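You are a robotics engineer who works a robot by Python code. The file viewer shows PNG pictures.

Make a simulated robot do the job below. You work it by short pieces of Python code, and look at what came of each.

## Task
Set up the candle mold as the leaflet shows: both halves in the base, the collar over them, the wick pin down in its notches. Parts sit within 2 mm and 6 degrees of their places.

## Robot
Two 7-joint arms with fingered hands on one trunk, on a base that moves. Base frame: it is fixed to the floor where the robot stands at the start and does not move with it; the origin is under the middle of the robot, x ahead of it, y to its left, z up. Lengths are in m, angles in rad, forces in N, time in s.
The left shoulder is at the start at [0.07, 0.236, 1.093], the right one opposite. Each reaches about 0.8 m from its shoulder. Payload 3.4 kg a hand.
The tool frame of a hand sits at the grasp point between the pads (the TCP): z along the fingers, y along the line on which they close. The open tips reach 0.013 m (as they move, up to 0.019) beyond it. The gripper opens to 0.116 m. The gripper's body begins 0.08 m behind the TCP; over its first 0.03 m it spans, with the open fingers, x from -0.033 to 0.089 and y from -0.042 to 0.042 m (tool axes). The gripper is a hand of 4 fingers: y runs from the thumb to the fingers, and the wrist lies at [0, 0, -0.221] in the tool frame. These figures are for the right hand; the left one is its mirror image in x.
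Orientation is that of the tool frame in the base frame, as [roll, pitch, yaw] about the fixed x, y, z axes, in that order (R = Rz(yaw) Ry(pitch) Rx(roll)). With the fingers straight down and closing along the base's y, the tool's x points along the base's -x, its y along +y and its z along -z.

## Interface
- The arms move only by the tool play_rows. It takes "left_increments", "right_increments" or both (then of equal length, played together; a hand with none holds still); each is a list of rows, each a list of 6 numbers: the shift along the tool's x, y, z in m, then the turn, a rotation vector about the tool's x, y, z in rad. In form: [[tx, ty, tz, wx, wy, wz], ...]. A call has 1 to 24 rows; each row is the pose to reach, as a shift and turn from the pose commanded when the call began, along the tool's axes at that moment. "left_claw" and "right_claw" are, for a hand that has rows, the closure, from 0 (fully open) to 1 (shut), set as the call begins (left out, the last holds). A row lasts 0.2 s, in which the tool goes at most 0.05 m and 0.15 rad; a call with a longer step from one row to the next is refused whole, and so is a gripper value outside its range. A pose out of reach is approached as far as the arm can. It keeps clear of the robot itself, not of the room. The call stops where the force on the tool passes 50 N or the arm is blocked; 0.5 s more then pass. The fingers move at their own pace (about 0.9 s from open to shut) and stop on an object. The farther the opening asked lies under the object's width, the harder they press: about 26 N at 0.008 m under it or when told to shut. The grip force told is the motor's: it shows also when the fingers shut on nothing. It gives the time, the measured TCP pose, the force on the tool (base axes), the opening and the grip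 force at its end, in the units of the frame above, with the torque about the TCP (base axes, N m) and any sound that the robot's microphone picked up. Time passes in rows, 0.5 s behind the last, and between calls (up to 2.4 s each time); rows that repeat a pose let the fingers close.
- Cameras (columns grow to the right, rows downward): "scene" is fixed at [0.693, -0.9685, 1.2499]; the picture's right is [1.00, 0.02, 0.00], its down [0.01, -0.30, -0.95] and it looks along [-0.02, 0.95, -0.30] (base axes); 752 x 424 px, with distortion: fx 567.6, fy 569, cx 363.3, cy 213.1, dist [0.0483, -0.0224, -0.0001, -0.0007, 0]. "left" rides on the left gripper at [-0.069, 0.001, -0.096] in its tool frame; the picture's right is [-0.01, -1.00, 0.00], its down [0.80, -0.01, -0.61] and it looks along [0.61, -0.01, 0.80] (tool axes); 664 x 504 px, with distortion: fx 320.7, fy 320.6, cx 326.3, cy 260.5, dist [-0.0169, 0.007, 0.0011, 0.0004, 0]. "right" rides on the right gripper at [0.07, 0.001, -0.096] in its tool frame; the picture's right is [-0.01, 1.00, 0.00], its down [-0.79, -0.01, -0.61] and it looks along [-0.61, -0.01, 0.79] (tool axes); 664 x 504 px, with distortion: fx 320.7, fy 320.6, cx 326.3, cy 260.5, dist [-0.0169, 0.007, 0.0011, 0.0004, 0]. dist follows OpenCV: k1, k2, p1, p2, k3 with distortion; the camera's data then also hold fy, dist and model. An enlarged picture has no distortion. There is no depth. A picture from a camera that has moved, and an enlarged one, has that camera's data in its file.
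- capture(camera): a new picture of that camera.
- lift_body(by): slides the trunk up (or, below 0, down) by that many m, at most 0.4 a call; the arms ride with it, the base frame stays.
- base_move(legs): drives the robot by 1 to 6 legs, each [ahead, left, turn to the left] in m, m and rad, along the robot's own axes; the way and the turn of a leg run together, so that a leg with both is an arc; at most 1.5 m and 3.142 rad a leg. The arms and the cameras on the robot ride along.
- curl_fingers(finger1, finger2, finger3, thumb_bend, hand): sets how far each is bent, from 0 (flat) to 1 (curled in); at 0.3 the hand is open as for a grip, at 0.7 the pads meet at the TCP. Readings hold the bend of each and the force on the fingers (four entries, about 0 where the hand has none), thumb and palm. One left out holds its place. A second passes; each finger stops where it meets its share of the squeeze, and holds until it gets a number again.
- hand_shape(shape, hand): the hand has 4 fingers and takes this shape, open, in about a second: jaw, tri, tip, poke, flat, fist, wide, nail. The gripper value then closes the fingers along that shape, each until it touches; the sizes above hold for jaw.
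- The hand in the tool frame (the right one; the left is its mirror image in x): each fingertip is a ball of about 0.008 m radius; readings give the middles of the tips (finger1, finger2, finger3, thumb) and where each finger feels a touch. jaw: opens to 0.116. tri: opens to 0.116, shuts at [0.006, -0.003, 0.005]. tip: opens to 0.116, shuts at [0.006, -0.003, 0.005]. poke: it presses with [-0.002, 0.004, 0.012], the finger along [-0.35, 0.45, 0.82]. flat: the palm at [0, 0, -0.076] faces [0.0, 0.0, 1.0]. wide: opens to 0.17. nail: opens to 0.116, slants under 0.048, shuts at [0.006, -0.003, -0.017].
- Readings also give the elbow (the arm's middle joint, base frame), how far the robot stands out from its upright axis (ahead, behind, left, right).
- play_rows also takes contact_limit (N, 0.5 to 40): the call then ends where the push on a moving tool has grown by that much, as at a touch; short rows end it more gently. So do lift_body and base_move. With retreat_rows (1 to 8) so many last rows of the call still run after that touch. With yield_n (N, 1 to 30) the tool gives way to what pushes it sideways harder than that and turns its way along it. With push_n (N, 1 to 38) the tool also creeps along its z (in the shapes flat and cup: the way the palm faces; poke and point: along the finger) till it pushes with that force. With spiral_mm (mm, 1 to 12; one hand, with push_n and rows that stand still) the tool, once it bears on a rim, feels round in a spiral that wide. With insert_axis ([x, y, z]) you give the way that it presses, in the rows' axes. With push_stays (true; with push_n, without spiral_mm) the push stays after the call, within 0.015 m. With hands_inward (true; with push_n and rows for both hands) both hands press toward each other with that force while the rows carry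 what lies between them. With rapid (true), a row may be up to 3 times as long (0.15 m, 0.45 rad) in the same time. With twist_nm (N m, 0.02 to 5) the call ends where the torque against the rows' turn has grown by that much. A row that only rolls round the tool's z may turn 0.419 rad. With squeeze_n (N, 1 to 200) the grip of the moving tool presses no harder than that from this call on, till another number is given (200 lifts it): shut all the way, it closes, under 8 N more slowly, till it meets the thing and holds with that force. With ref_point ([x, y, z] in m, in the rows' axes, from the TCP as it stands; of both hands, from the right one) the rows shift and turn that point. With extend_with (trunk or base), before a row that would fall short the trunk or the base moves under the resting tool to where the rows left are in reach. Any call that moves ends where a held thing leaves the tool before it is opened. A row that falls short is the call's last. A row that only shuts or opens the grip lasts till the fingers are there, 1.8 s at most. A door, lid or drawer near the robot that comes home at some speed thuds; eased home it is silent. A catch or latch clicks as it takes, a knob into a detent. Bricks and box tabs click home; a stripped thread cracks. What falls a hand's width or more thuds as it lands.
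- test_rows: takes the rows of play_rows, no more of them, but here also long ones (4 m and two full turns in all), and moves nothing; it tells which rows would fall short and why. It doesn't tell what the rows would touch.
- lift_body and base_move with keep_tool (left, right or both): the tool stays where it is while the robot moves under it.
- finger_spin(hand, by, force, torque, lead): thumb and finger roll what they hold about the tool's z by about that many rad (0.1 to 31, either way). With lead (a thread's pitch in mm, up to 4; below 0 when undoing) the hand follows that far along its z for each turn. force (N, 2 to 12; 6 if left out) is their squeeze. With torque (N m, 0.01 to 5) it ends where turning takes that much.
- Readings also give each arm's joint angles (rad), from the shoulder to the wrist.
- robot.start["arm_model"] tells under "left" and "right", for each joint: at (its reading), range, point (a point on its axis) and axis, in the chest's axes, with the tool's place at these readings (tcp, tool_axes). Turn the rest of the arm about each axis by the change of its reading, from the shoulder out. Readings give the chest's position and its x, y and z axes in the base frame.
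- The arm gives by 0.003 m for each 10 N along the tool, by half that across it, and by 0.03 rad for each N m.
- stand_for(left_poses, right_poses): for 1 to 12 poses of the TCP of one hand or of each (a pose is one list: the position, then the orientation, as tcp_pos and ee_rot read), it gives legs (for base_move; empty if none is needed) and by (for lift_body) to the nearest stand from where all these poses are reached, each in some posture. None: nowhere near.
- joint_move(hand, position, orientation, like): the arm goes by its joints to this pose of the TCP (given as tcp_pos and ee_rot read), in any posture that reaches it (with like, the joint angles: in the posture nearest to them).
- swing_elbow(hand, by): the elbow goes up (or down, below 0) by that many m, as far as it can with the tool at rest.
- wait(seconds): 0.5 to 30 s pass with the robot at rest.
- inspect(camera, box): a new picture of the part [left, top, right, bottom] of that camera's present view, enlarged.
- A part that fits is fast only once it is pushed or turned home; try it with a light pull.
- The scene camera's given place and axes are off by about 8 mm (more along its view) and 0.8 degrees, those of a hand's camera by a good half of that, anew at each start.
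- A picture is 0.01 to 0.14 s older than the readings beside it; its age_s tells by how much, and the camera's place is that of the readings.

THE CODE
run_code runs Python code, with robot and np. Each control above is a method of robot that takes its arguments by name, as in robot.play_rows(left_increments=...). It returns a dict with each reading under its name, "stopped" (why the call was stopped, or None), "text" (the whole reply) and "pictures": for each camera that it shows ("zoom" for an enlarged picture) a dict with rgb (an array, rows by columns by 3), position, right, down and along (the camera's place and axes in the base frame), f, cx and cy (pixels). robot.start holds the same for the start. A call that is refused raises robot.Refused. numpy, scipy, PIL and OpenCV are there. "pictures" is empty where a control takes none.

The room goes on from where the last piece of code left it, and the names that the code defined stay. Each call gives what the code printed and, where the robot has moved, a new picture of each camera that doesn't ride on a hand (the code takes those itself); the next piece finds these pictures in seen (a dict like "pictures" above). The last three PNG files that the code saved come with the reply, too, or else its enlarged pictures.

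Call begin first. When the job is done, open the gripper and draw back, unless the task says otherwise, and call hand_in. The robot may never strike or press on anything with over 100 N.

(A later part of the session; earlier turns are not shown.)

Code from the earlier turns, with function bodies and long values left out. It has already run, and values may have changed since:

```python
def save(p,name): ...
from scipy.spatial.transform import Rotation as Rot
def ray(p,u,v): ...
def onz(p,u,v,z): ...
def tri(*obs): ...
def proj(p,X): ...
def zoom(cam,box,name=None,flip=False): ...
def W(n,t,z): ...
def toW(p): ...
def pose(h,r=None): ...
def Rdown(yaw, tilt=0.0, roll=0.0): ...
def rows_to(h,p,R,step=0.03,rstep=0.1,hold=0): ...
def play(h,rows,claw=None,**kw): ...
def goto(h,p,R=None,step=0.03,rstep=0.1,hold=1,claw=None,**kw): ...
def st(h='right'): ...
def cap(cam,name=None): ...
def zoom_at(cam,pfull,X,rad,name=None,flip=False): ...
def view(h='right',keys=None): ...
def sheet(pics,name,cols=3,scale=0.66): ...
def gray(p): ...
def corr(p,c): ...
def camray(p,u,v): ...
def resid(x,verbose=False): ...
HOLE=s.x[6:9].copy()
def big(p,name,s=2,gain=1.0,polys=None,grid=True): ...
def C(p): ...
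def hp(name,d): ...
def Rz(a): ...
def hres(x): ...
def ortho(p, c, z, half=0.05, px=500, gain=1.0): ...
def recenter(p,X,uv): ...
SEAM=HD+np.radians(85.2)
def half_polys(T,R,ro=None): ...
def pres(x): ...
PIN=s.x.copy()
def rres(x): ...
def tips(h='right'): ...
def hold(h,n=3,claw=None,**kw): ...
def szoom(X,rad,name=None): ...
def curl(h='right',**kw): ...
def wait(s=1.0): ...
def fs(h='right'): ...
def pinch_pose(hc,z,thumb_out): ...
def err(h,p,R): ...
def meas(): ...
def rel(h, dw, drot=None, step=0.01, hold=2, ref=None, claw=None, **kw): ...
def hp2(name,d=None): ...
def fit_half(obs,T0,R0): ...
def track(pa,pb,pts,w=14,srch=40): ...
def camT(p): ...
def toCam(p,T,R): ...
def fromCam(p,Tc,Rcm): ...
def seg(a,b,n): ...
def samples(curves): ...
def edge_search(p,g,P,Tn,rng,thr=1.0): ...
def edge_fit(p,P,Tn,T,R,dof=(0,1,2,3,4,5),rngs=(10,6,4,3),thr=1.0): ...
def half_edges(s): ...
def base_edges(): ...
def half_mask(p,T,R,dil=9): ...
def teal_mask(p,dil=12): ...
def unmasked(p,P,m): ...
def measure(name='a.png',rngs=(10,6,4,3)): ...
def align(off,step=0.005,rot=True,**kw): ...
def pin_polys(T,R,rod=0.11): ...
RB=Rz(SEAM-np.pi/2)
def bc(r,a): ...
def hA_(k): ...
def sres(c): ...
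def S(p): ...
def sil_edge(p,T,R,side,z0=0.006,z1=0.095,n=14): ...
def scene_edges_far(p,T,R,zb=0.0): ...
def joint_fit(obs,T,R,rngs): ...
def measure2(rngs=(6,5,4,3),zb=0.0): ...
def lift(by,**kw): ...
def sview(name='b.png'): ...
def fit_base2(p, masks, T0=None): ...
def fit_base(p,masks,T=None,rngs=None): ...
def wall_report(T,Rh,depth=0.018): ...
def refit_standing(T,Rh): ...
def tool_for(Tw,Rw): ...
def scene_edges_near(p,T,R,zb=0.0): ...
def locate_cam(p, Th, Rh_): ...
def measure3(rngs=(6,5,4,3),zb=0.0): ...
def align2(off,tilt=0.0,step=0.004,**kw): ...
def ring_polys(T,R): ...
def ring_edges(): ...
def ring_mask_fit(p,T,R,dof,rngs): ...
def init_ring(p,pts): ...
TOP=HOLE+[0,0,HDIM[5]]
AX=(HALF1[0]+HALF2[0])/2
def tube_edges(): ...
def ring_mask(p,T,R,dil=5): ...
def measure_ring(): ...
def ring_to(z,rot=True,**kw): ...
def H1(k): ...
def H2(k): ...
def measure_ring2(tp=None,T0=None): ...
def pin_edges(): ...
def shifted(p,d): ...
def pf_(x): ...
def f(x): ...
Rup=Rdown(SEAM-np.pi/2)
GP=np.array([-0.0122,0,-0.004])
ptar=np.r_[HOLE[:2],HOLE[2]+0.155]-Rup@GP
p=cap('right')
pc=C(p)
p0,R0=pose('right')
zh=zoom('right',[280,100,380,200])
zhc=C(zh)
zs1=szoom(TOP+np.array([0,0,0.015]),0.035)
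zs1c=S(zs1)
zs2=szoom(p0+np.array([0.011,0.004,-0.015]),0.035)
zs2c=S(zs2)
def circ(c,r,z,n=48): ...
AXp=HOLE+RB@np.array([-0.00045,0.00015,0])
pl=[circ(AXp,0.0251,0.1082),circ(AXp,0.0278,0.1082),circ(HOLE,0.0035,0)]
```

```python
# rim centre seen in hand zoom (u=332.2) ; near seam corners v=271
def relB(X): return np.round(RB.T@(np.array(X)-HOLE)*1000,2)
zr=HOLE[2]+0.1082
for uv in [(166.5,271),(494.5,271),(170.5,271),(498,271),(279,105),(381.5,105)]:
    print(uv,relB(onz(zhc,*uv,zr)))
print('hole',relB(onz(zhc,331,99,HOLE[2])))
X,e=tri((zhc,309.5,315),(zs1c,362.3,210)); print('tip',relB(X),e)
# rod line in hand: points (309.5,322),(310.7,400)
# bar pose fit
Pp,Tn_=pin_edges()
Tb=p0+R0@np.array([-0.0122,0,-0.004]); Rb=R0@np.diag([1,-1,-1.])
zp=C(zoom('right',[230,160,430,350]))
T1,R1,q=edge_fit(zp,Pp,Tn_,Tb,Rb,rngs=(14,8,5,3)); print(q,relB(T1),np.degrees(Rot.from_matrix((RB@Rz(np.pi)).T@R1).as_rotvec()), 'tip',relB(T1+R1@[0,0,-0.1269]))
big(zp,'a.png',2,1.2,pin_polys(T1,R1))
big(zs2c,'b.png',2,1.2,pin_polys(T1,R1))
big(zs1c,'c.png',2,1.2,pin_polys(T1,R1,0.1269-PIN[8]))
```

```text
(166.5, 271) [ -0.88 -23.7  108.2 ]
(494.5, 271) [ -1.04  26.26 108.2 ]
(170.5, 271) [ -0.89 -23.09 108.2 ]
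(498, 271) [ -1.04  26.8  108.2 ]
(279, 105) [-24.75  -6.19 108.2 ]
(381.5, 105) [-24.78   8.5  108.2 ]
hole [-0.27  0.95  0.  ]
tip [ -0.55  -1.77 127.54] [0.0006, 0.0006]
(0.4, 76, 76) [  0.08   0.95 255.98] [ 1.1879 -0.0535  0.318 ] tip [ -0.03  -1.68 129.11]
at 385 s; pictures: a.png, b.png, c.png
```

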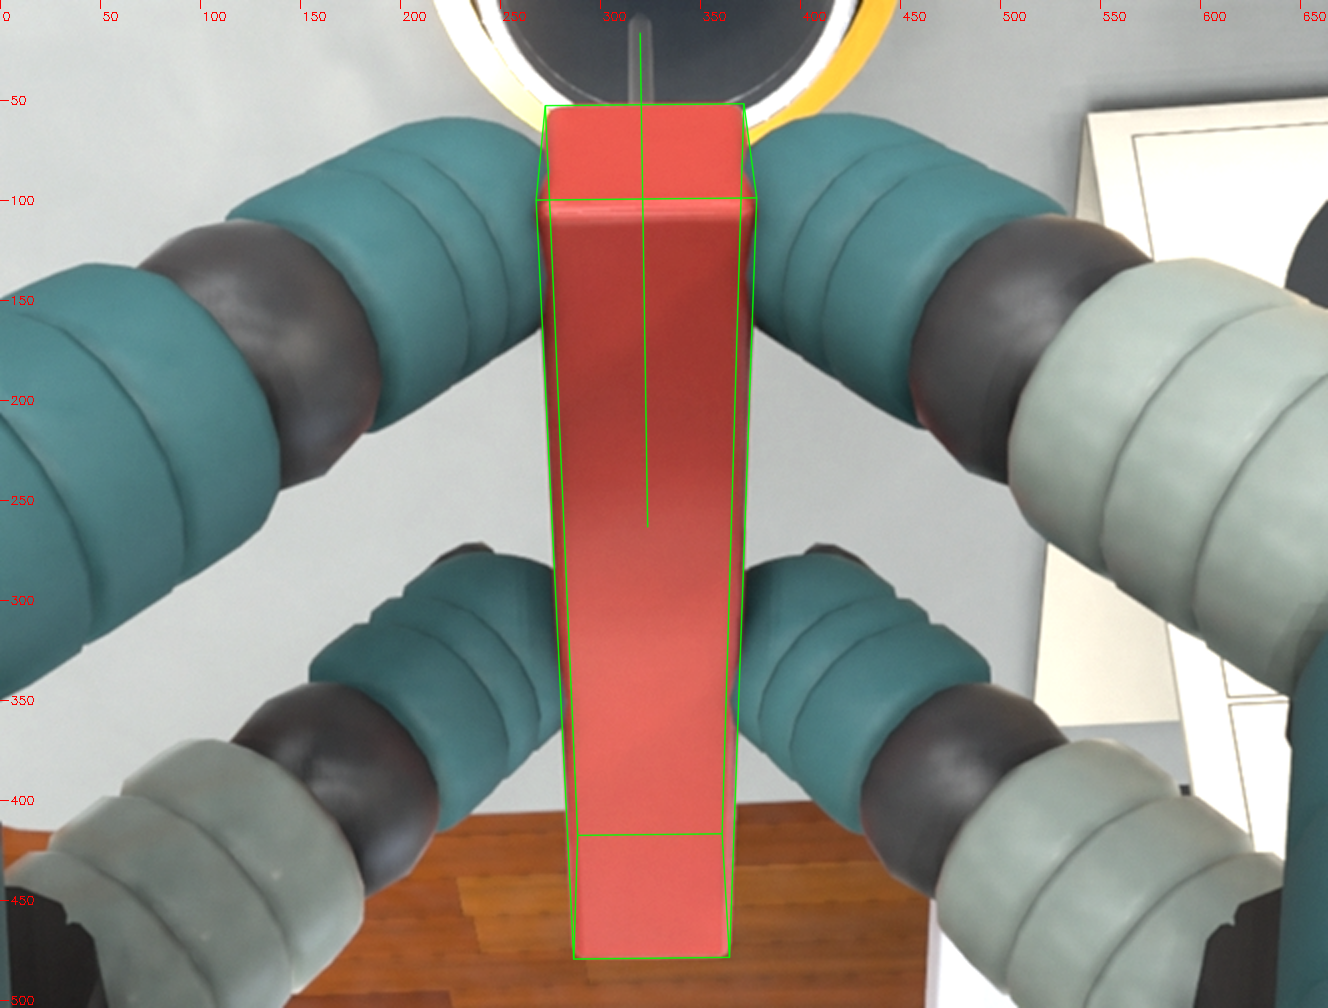

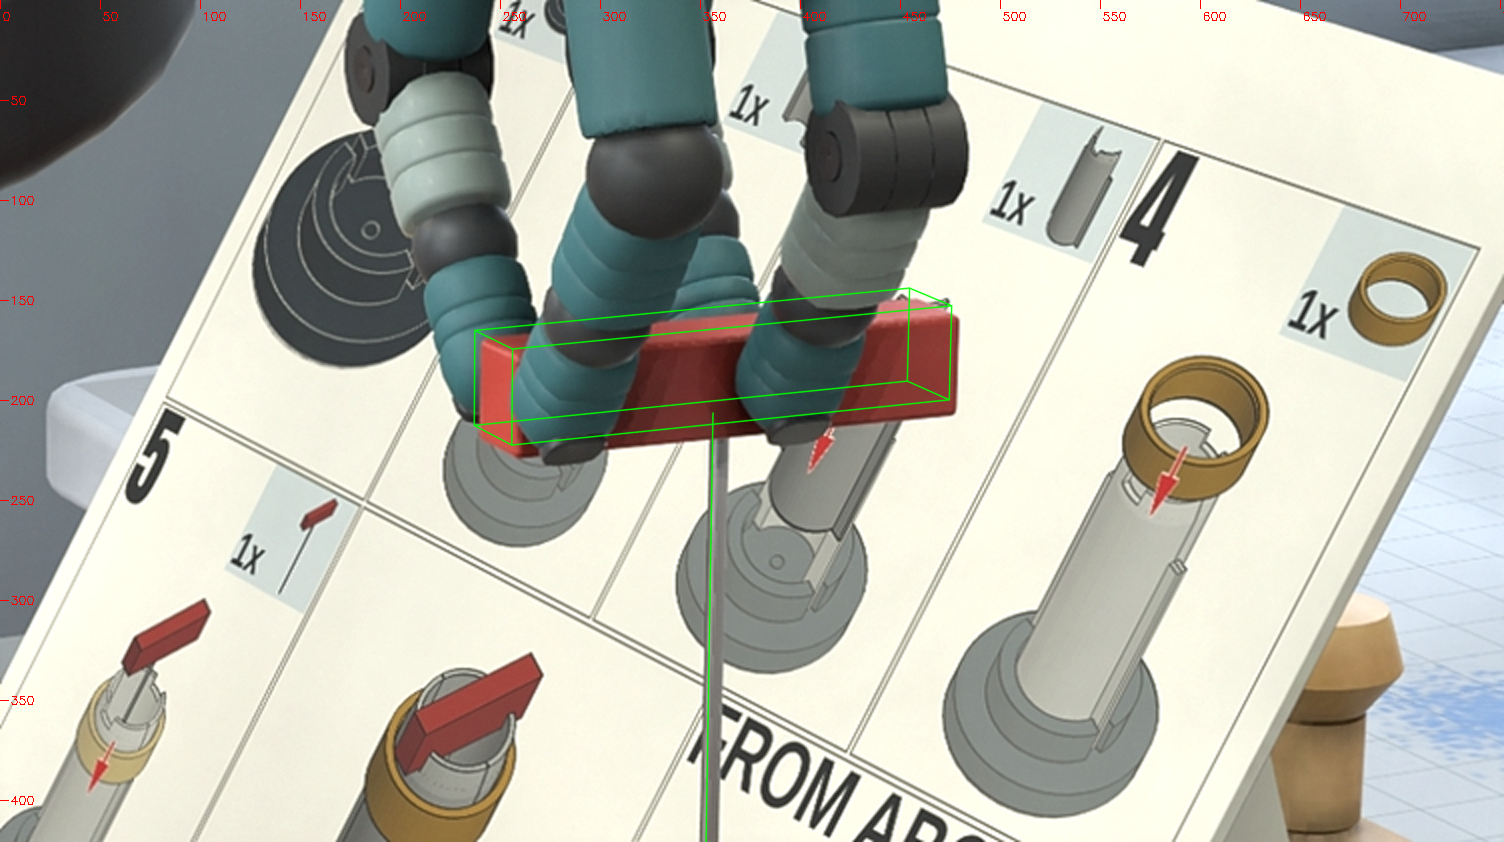

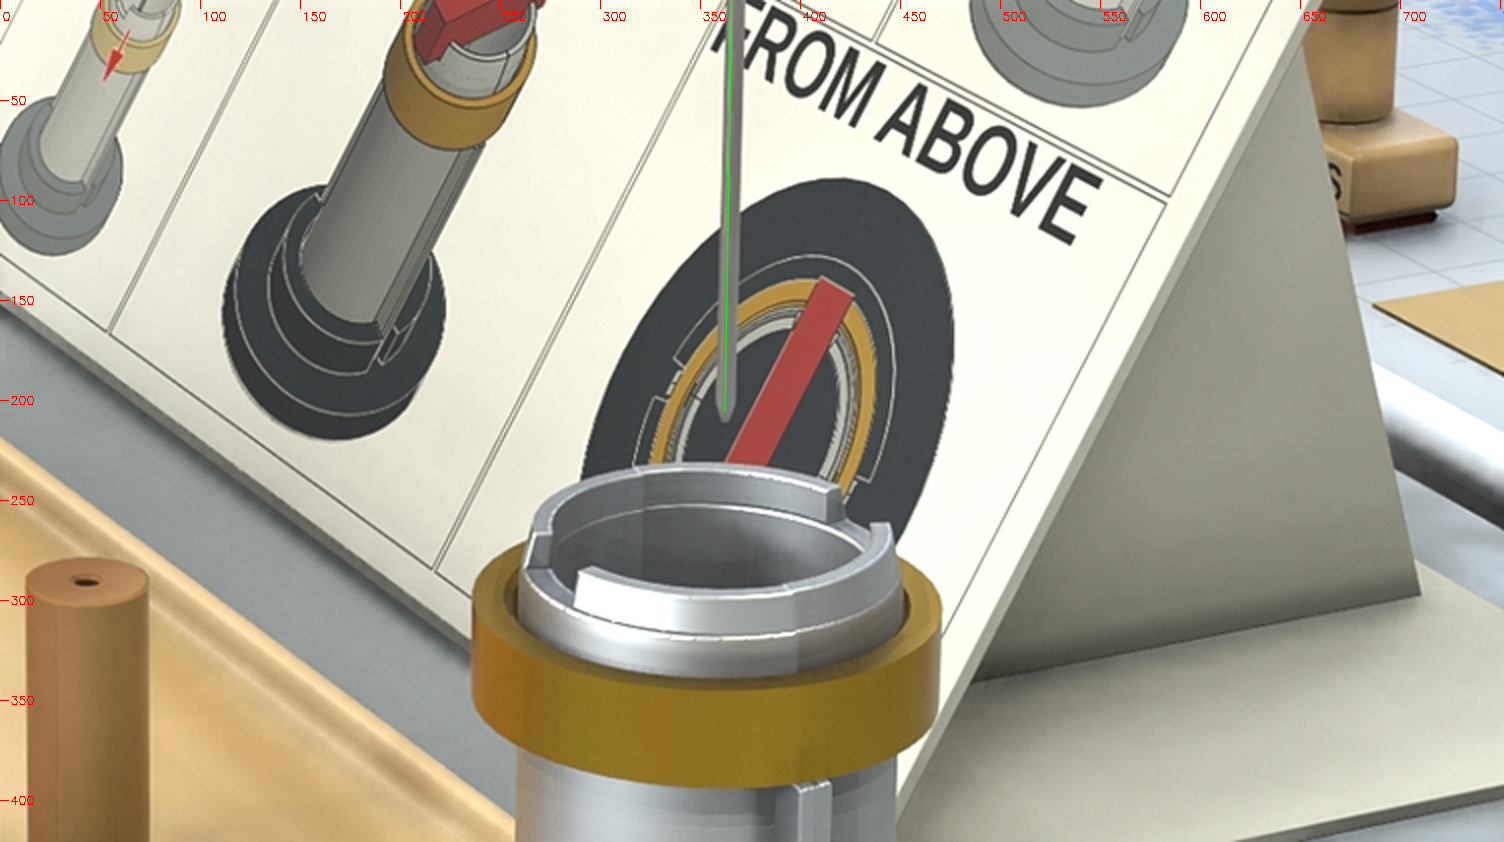

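```python
PH2={'pose':toCam(zp,T1,R1)}
r=rel('right',RB@np.array([-0.0012,0.0003,-0.010]),RB@np.radians([1.15,-0.55,-0.1]),step=0.004,hold=3,ref=T1)
st(); fs()
p0,R0=pose('right')
zhc=C(zoom('right',[280,100,380,200]))
zs1c=S(szoom(TOP+np.array([0,0,0.015]),0.035))
zs2c=S(szoom(p0+np.array([0.011,0.004,-0.015]),0.035))
big(zhc,'a.png',2,1.8,pl)
axl=[np.array([AX+[0,0,0.09],AX+[0,0,0.26]])]
big(zs1c,'b.png',2,1.2,axl)
big(zs2c,'c.png',2,1.2,axl)
```

```text
right W [ 0.7148 -0.3178  0.9969] pos [0.7821, 0.0162, 0.9969] rot [3.126, 0.01, -2.788] F [0.8, -0.2, -1.1] T [-0.04, -0.01, 0.0] w 0.0155 gf 14.4 q [1.669, 0.799, -1.374, 1.585, -1.497, 1.813, 2.456]
tips [[0.0191, 0.0124, 0.0027], [-0.019, 0.0114, 0.0035], [-0.0189, -0.0124, 0.0045], [0.0182, -0.0122, 0.0036]] bend [0.68, 0.68, 0.67, 0.65] ff [9.8, 13.0, 12.9, 0.0, 9.9, 0.0] w 0.0155 gf 14.4 meanF [-0.42, -0.07, -0.24]
at 386 s; pictures: scene, a.png, b.png, c.png
```

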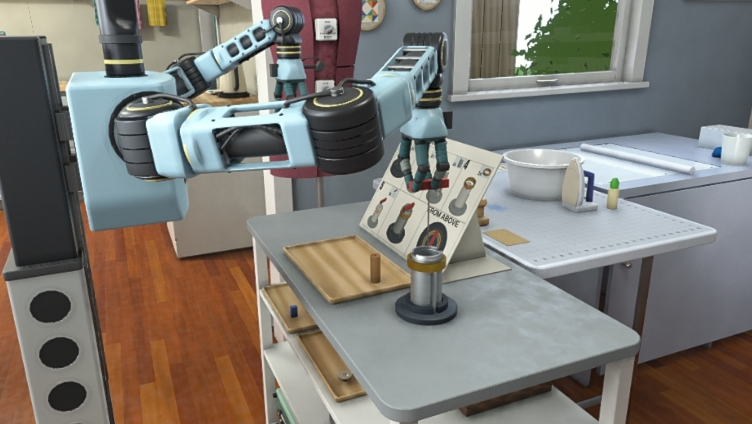

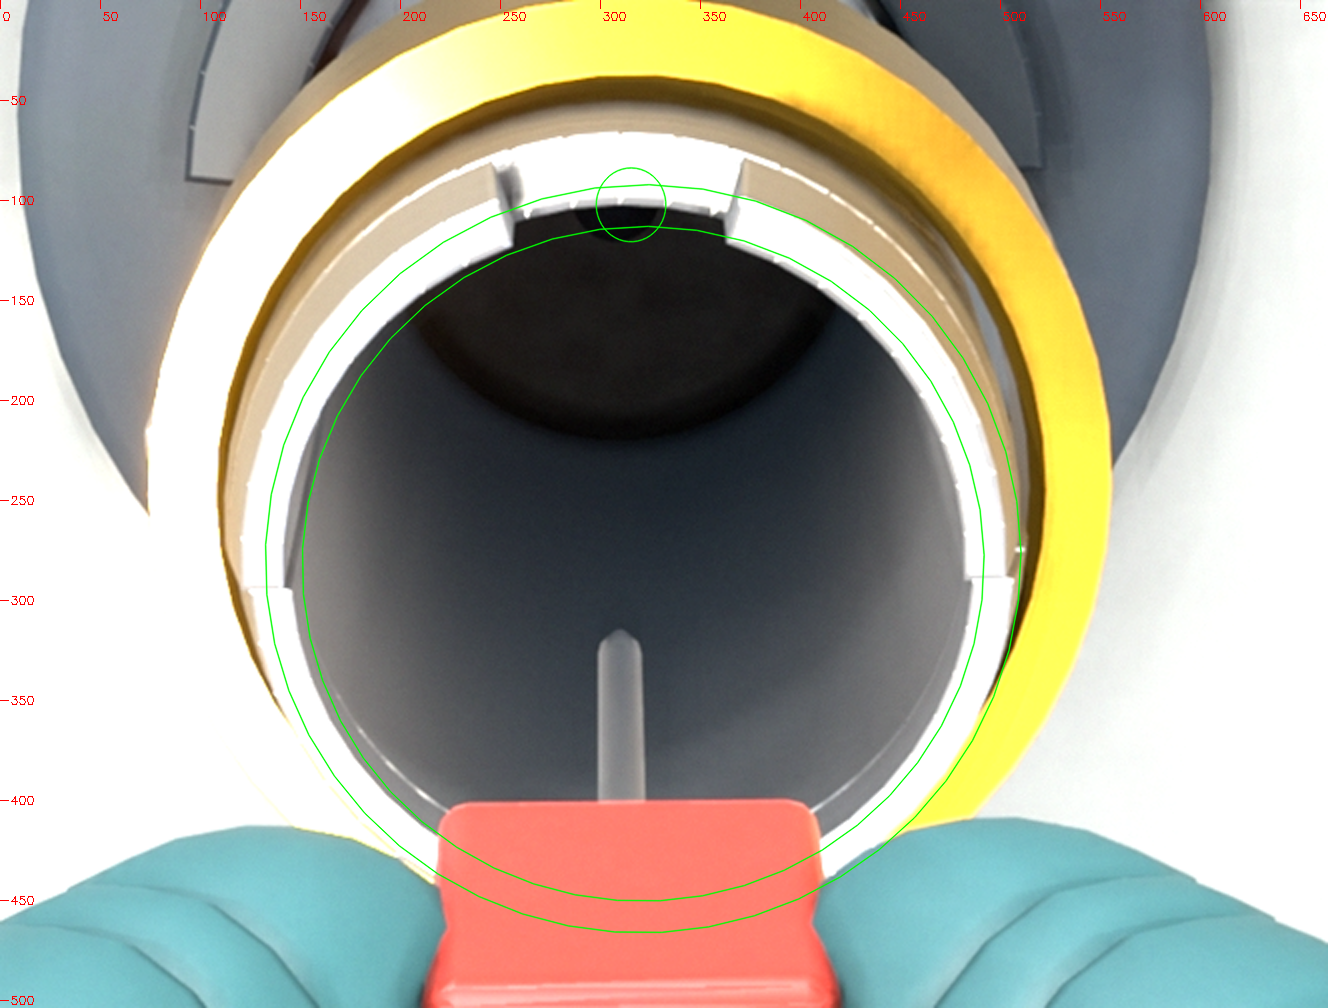

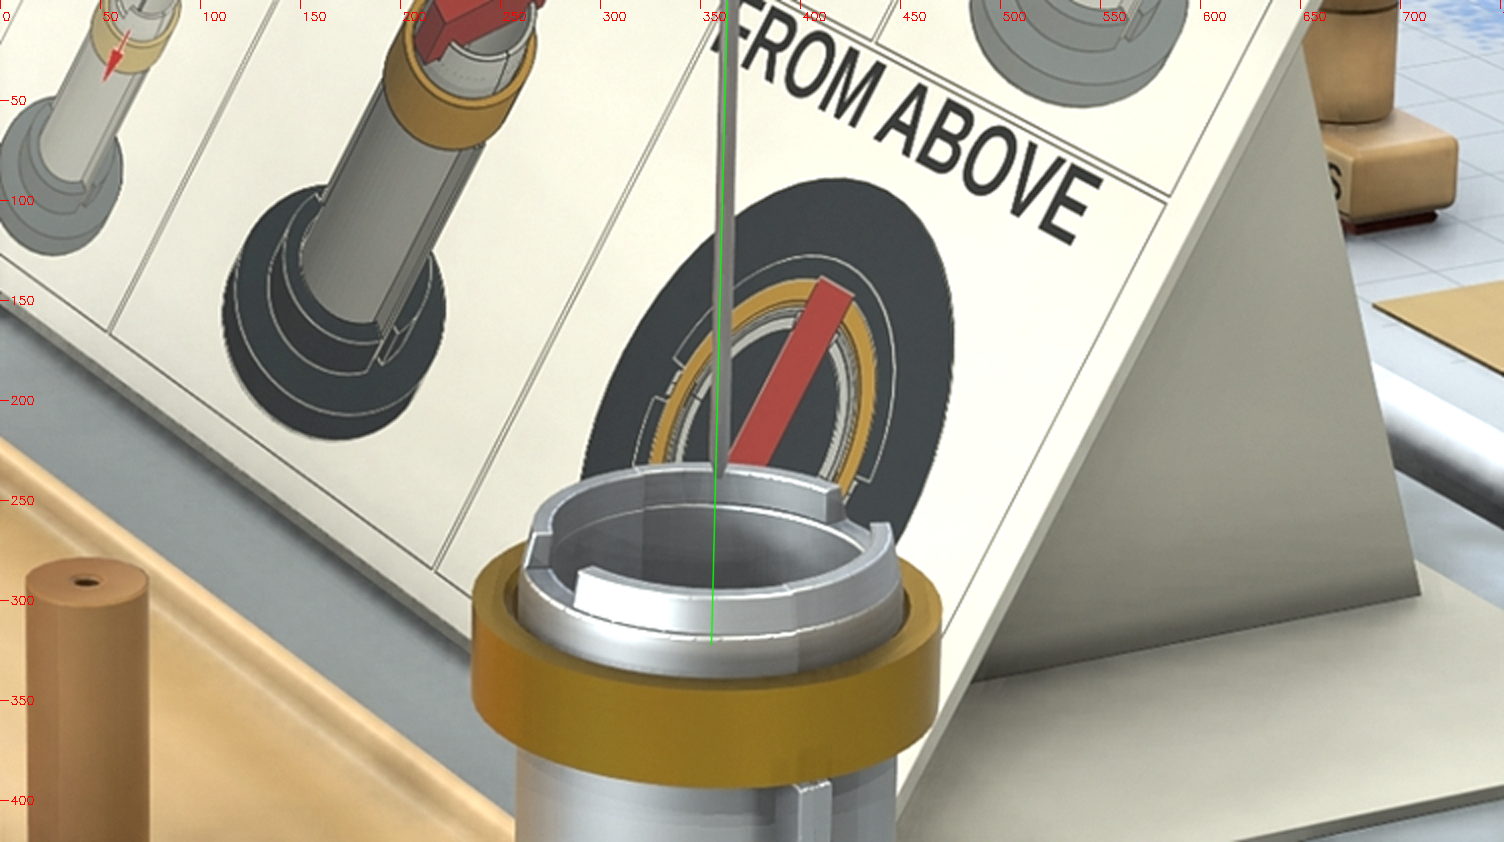

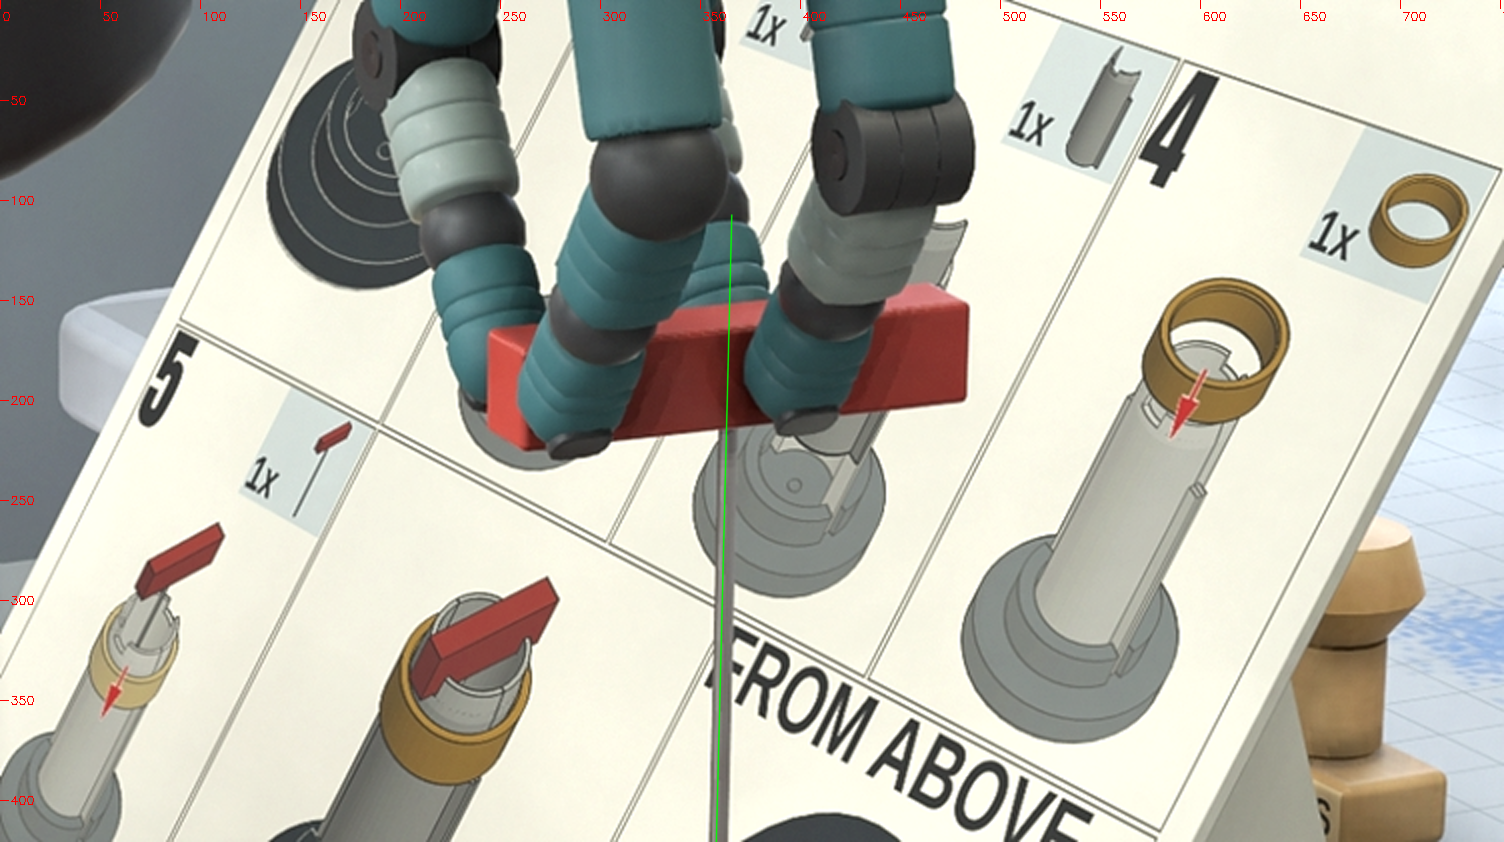

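```python
r=rel('right',RB@np.array([0,0.0003,-0.100]),step=0.005,hold=3,contact_limit=3)
st(); fs()
p0,R0=pose('right')
zhc=C(zoom('right',[230,110,430,350]))
zs1c=S(szoom(TOP+np.array([0,0,0.015]),0.035))
big(zhc,'a.png',2,1.3)
big(zs1c,'b.png',2,1.2,axl)
```

```text
right W [ 0.7163 -0.3162  0.8981] pos [0.7828, 0.0182, 0.8981] rot [3.126, 0.01, -2.788] F [0.5, 0.0, -0.2] T [-0.04, 0.03, -0.02] w 0.0149 gf 14.2 q [1.492, 0.838, -1.447, 1.646, -1.618, 1.62, 2.457]
tips [[0.0191, 0.0124, 0.0027], [-0.019, 0.0114, 0.0035], [-0.0189, -0.0124, 0.0045], [0.0178, -0.0132, 0.0033]] bend [0.68, 0.68, 0.67, 0.65] ff [9.2, 13.4, 13.6, 0.0, 9.1, 0.1] w 0.0149 gf 14.2 meanF [0.18, -0.11, -0.42]
at 391 s; pictures: scene, a.png, b.png
```

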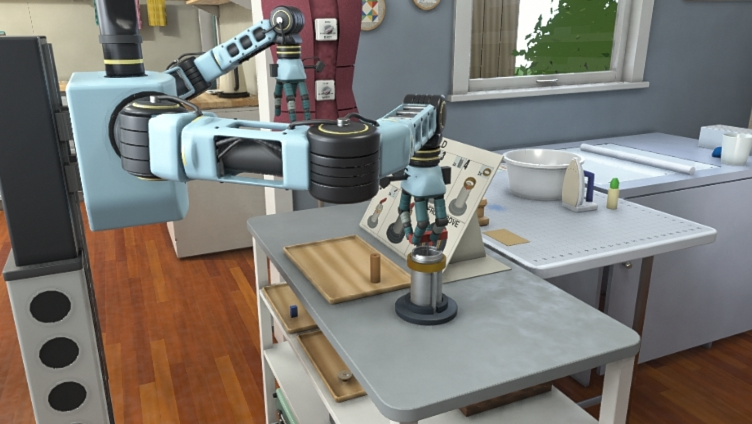

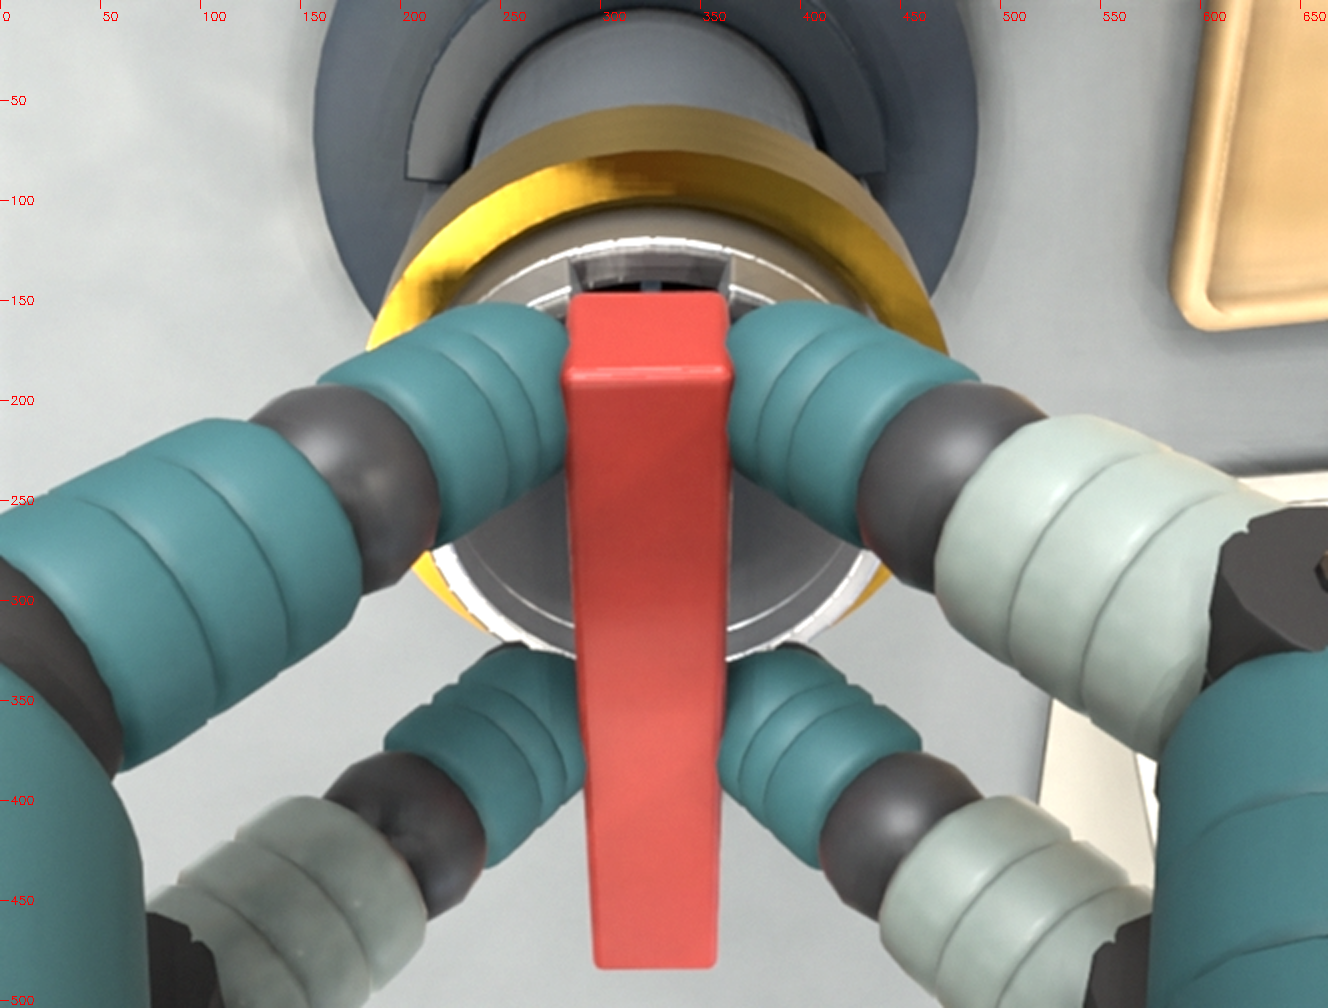

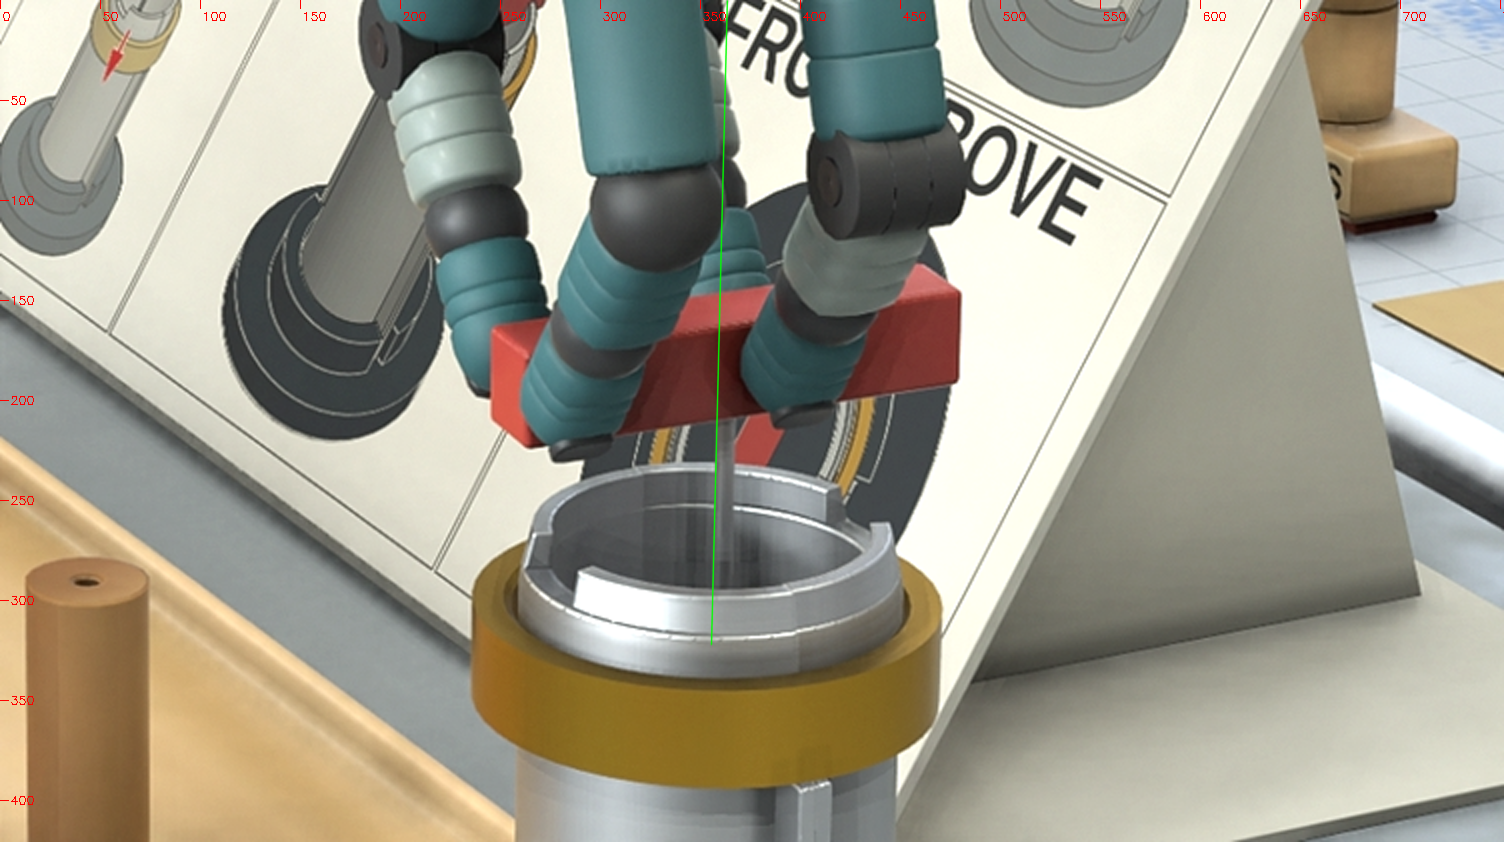

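```python
zp=C(zoom('right',[230,160,430,350]))
Ta,Ra=fromCam(zp,*PH2['pose'])
T2,R2,q=edge_fit(zp,Pp,Tn_,Ta,Ra,rngs=(6,4,3)); print(q,relB(Ta),relB(T2),np.degrees(Rot.from_matrix(R2@Ra.T).as_rotvec()))
print('tip',relB(T2+R2@[0,0,-0.1269]))
zs=S(szoom(TOP+np.array([0,0,0.012]),0.018))
print(zs['f'])
big(zs,'a.png',2,1.3,[np.array([HOLE+[0,0,0.09],HOLE+[0,0,0.16]])])
big(zp,'b.png',2,1.2,pin_polys(Ta,Ra))
```

```text
(0.08, 76, 76) [  1.02   1.45 145.98] [  0.86   1.39 146.1 ] [0.4142 0.0159 0.2307]
tip [ 2.52  2.13 19.21]
3371.8
at 391 s; pictures: a.png, b.png
```

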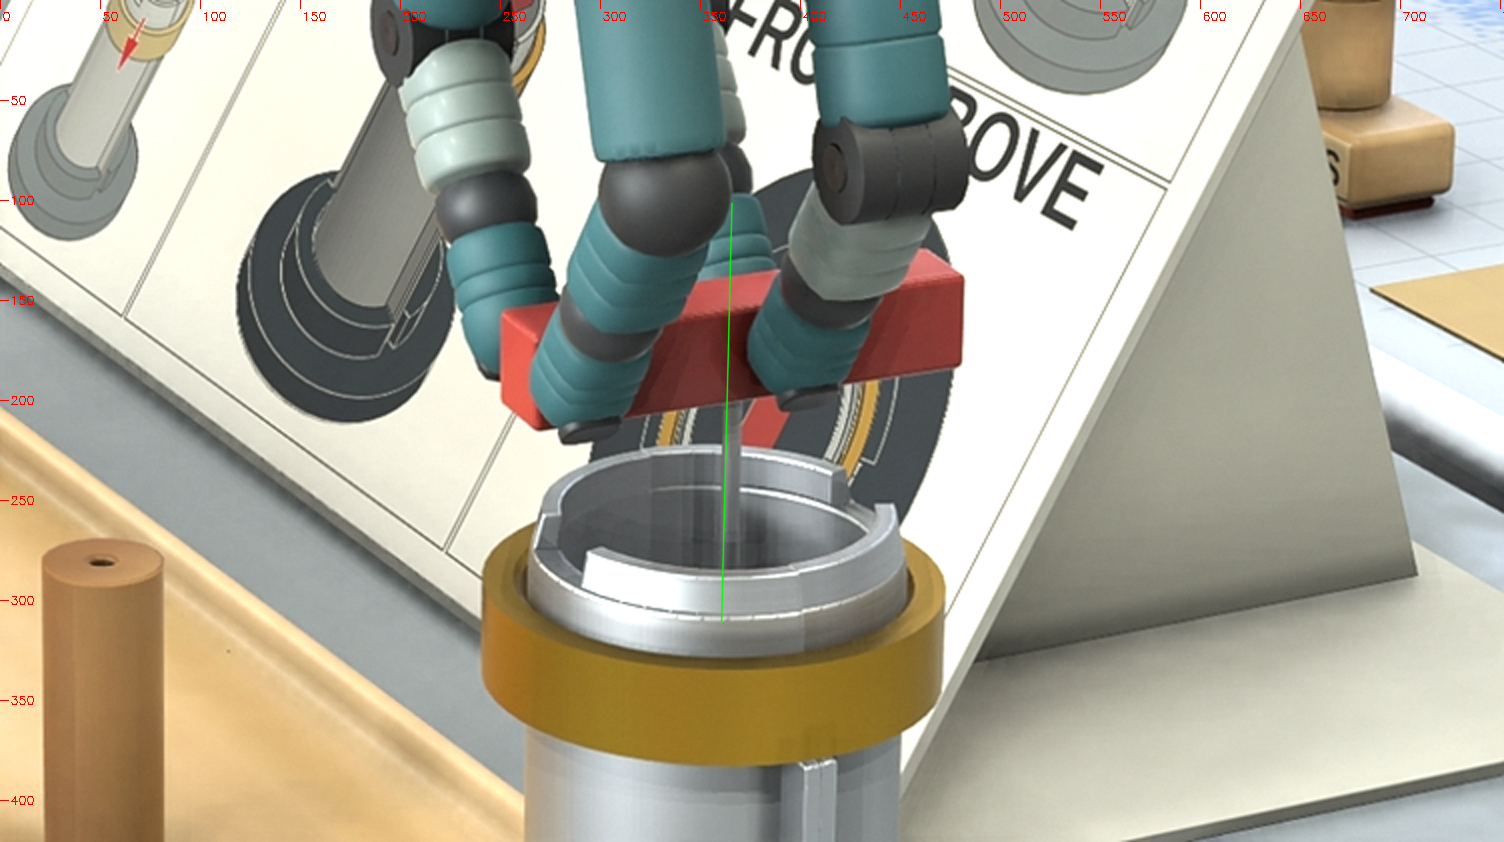

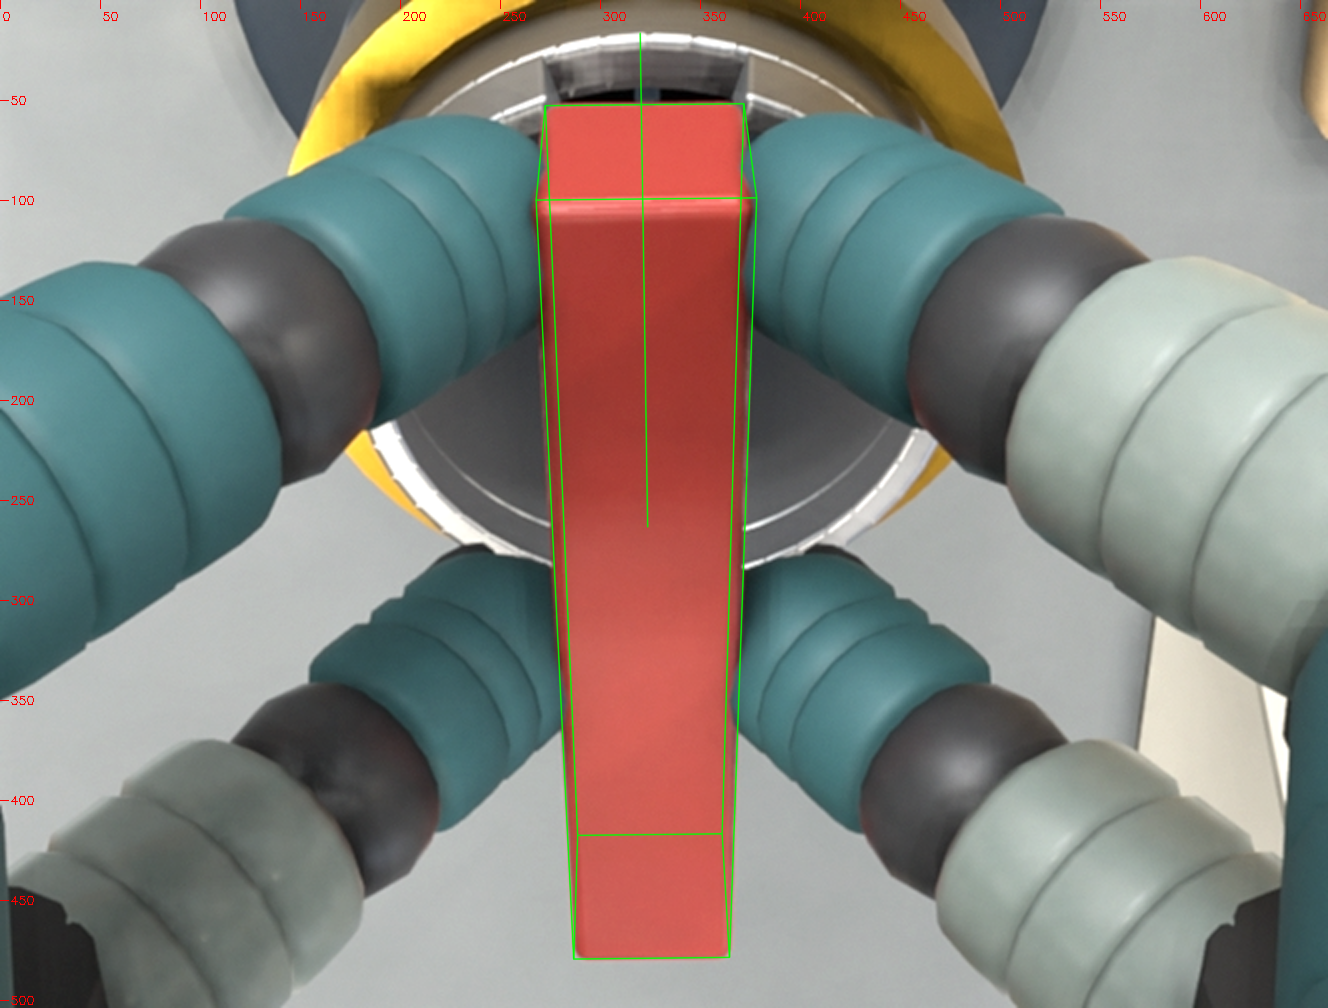

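```python
r=rel('right',RB@np.array([-0.0015,0.0,-0.008]),step=0.003,hold=2,contact_limit=2)
zs=S(szoom(TOP+np.array([0,0,0.012]),0.018))
big(zs,'a.png',2,1.3,[np.array([HOLE+[0,0,0.09],HOLE+[0,0,0.16]])])
st()
r=rel('right',RB@np.array([0,0.0,-0.0125]),step=0.002,hold=3,contact_limit=1.8)
st(); fs()
zs=S(szoom(TOP+np.array([0,0,0.012]),0.018))
big(zs,'b.png',2,1.3,[np.array([HOLE+[0,0,0.09],HOLE+[0,0,0.16]])])
zp=C(zoom('right',[230,110,430,350]))
Ta,Ra=fromCam(zp,*PH2['pose'])
big(zp,'c.png',2,1.2,pin_polys(Ta,Ra)); print(relB(Ta))
```

```text
right W [ 0.7138 -0.3159  0.8908] pos [0.7804, 0.0174, 0.8908] rot [3.126, 0.01, -2.788] F [-0.2, 0.4, 0.1] T [-0.03, 0.0, 0.01] w 0.0148 gf 14.6 q [1.501, 0.845, -1.48, 1.662, -1.613, 1.592, 2.468]
right W [ 0.7139 -0.3151  0.8792] pos [0.7801, 0.0182, 0.8792] rot [3.126, 0.01, -2.788] F [0.8, -0.9, -0.7] T [0.0, 0.02, 0.02] w 0.0148 gf 13.6 q [1.478, 0.841, -1.491, 1.655, -1.63, 1.566, 2.464]
tips [[0.0191, 0.0124, 0.0027], [-0.019, 0.0114, 0.0035], [-0.0189, -0.0124, 0.0045], [0.0178, -0.0132, 0.0033]] bend [0.68, 0.68, 0.67, 0.65] ff [9.1, 13.5, 13.6, 0.1, 9.0, 0.0] w 0.0148 gf 13.6 meanF [-0.21, 0.2, -0.14]
[ -1.37   0.86 126.16]
at 395 s; pictures: scene, a.png, b.png, c.png
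```

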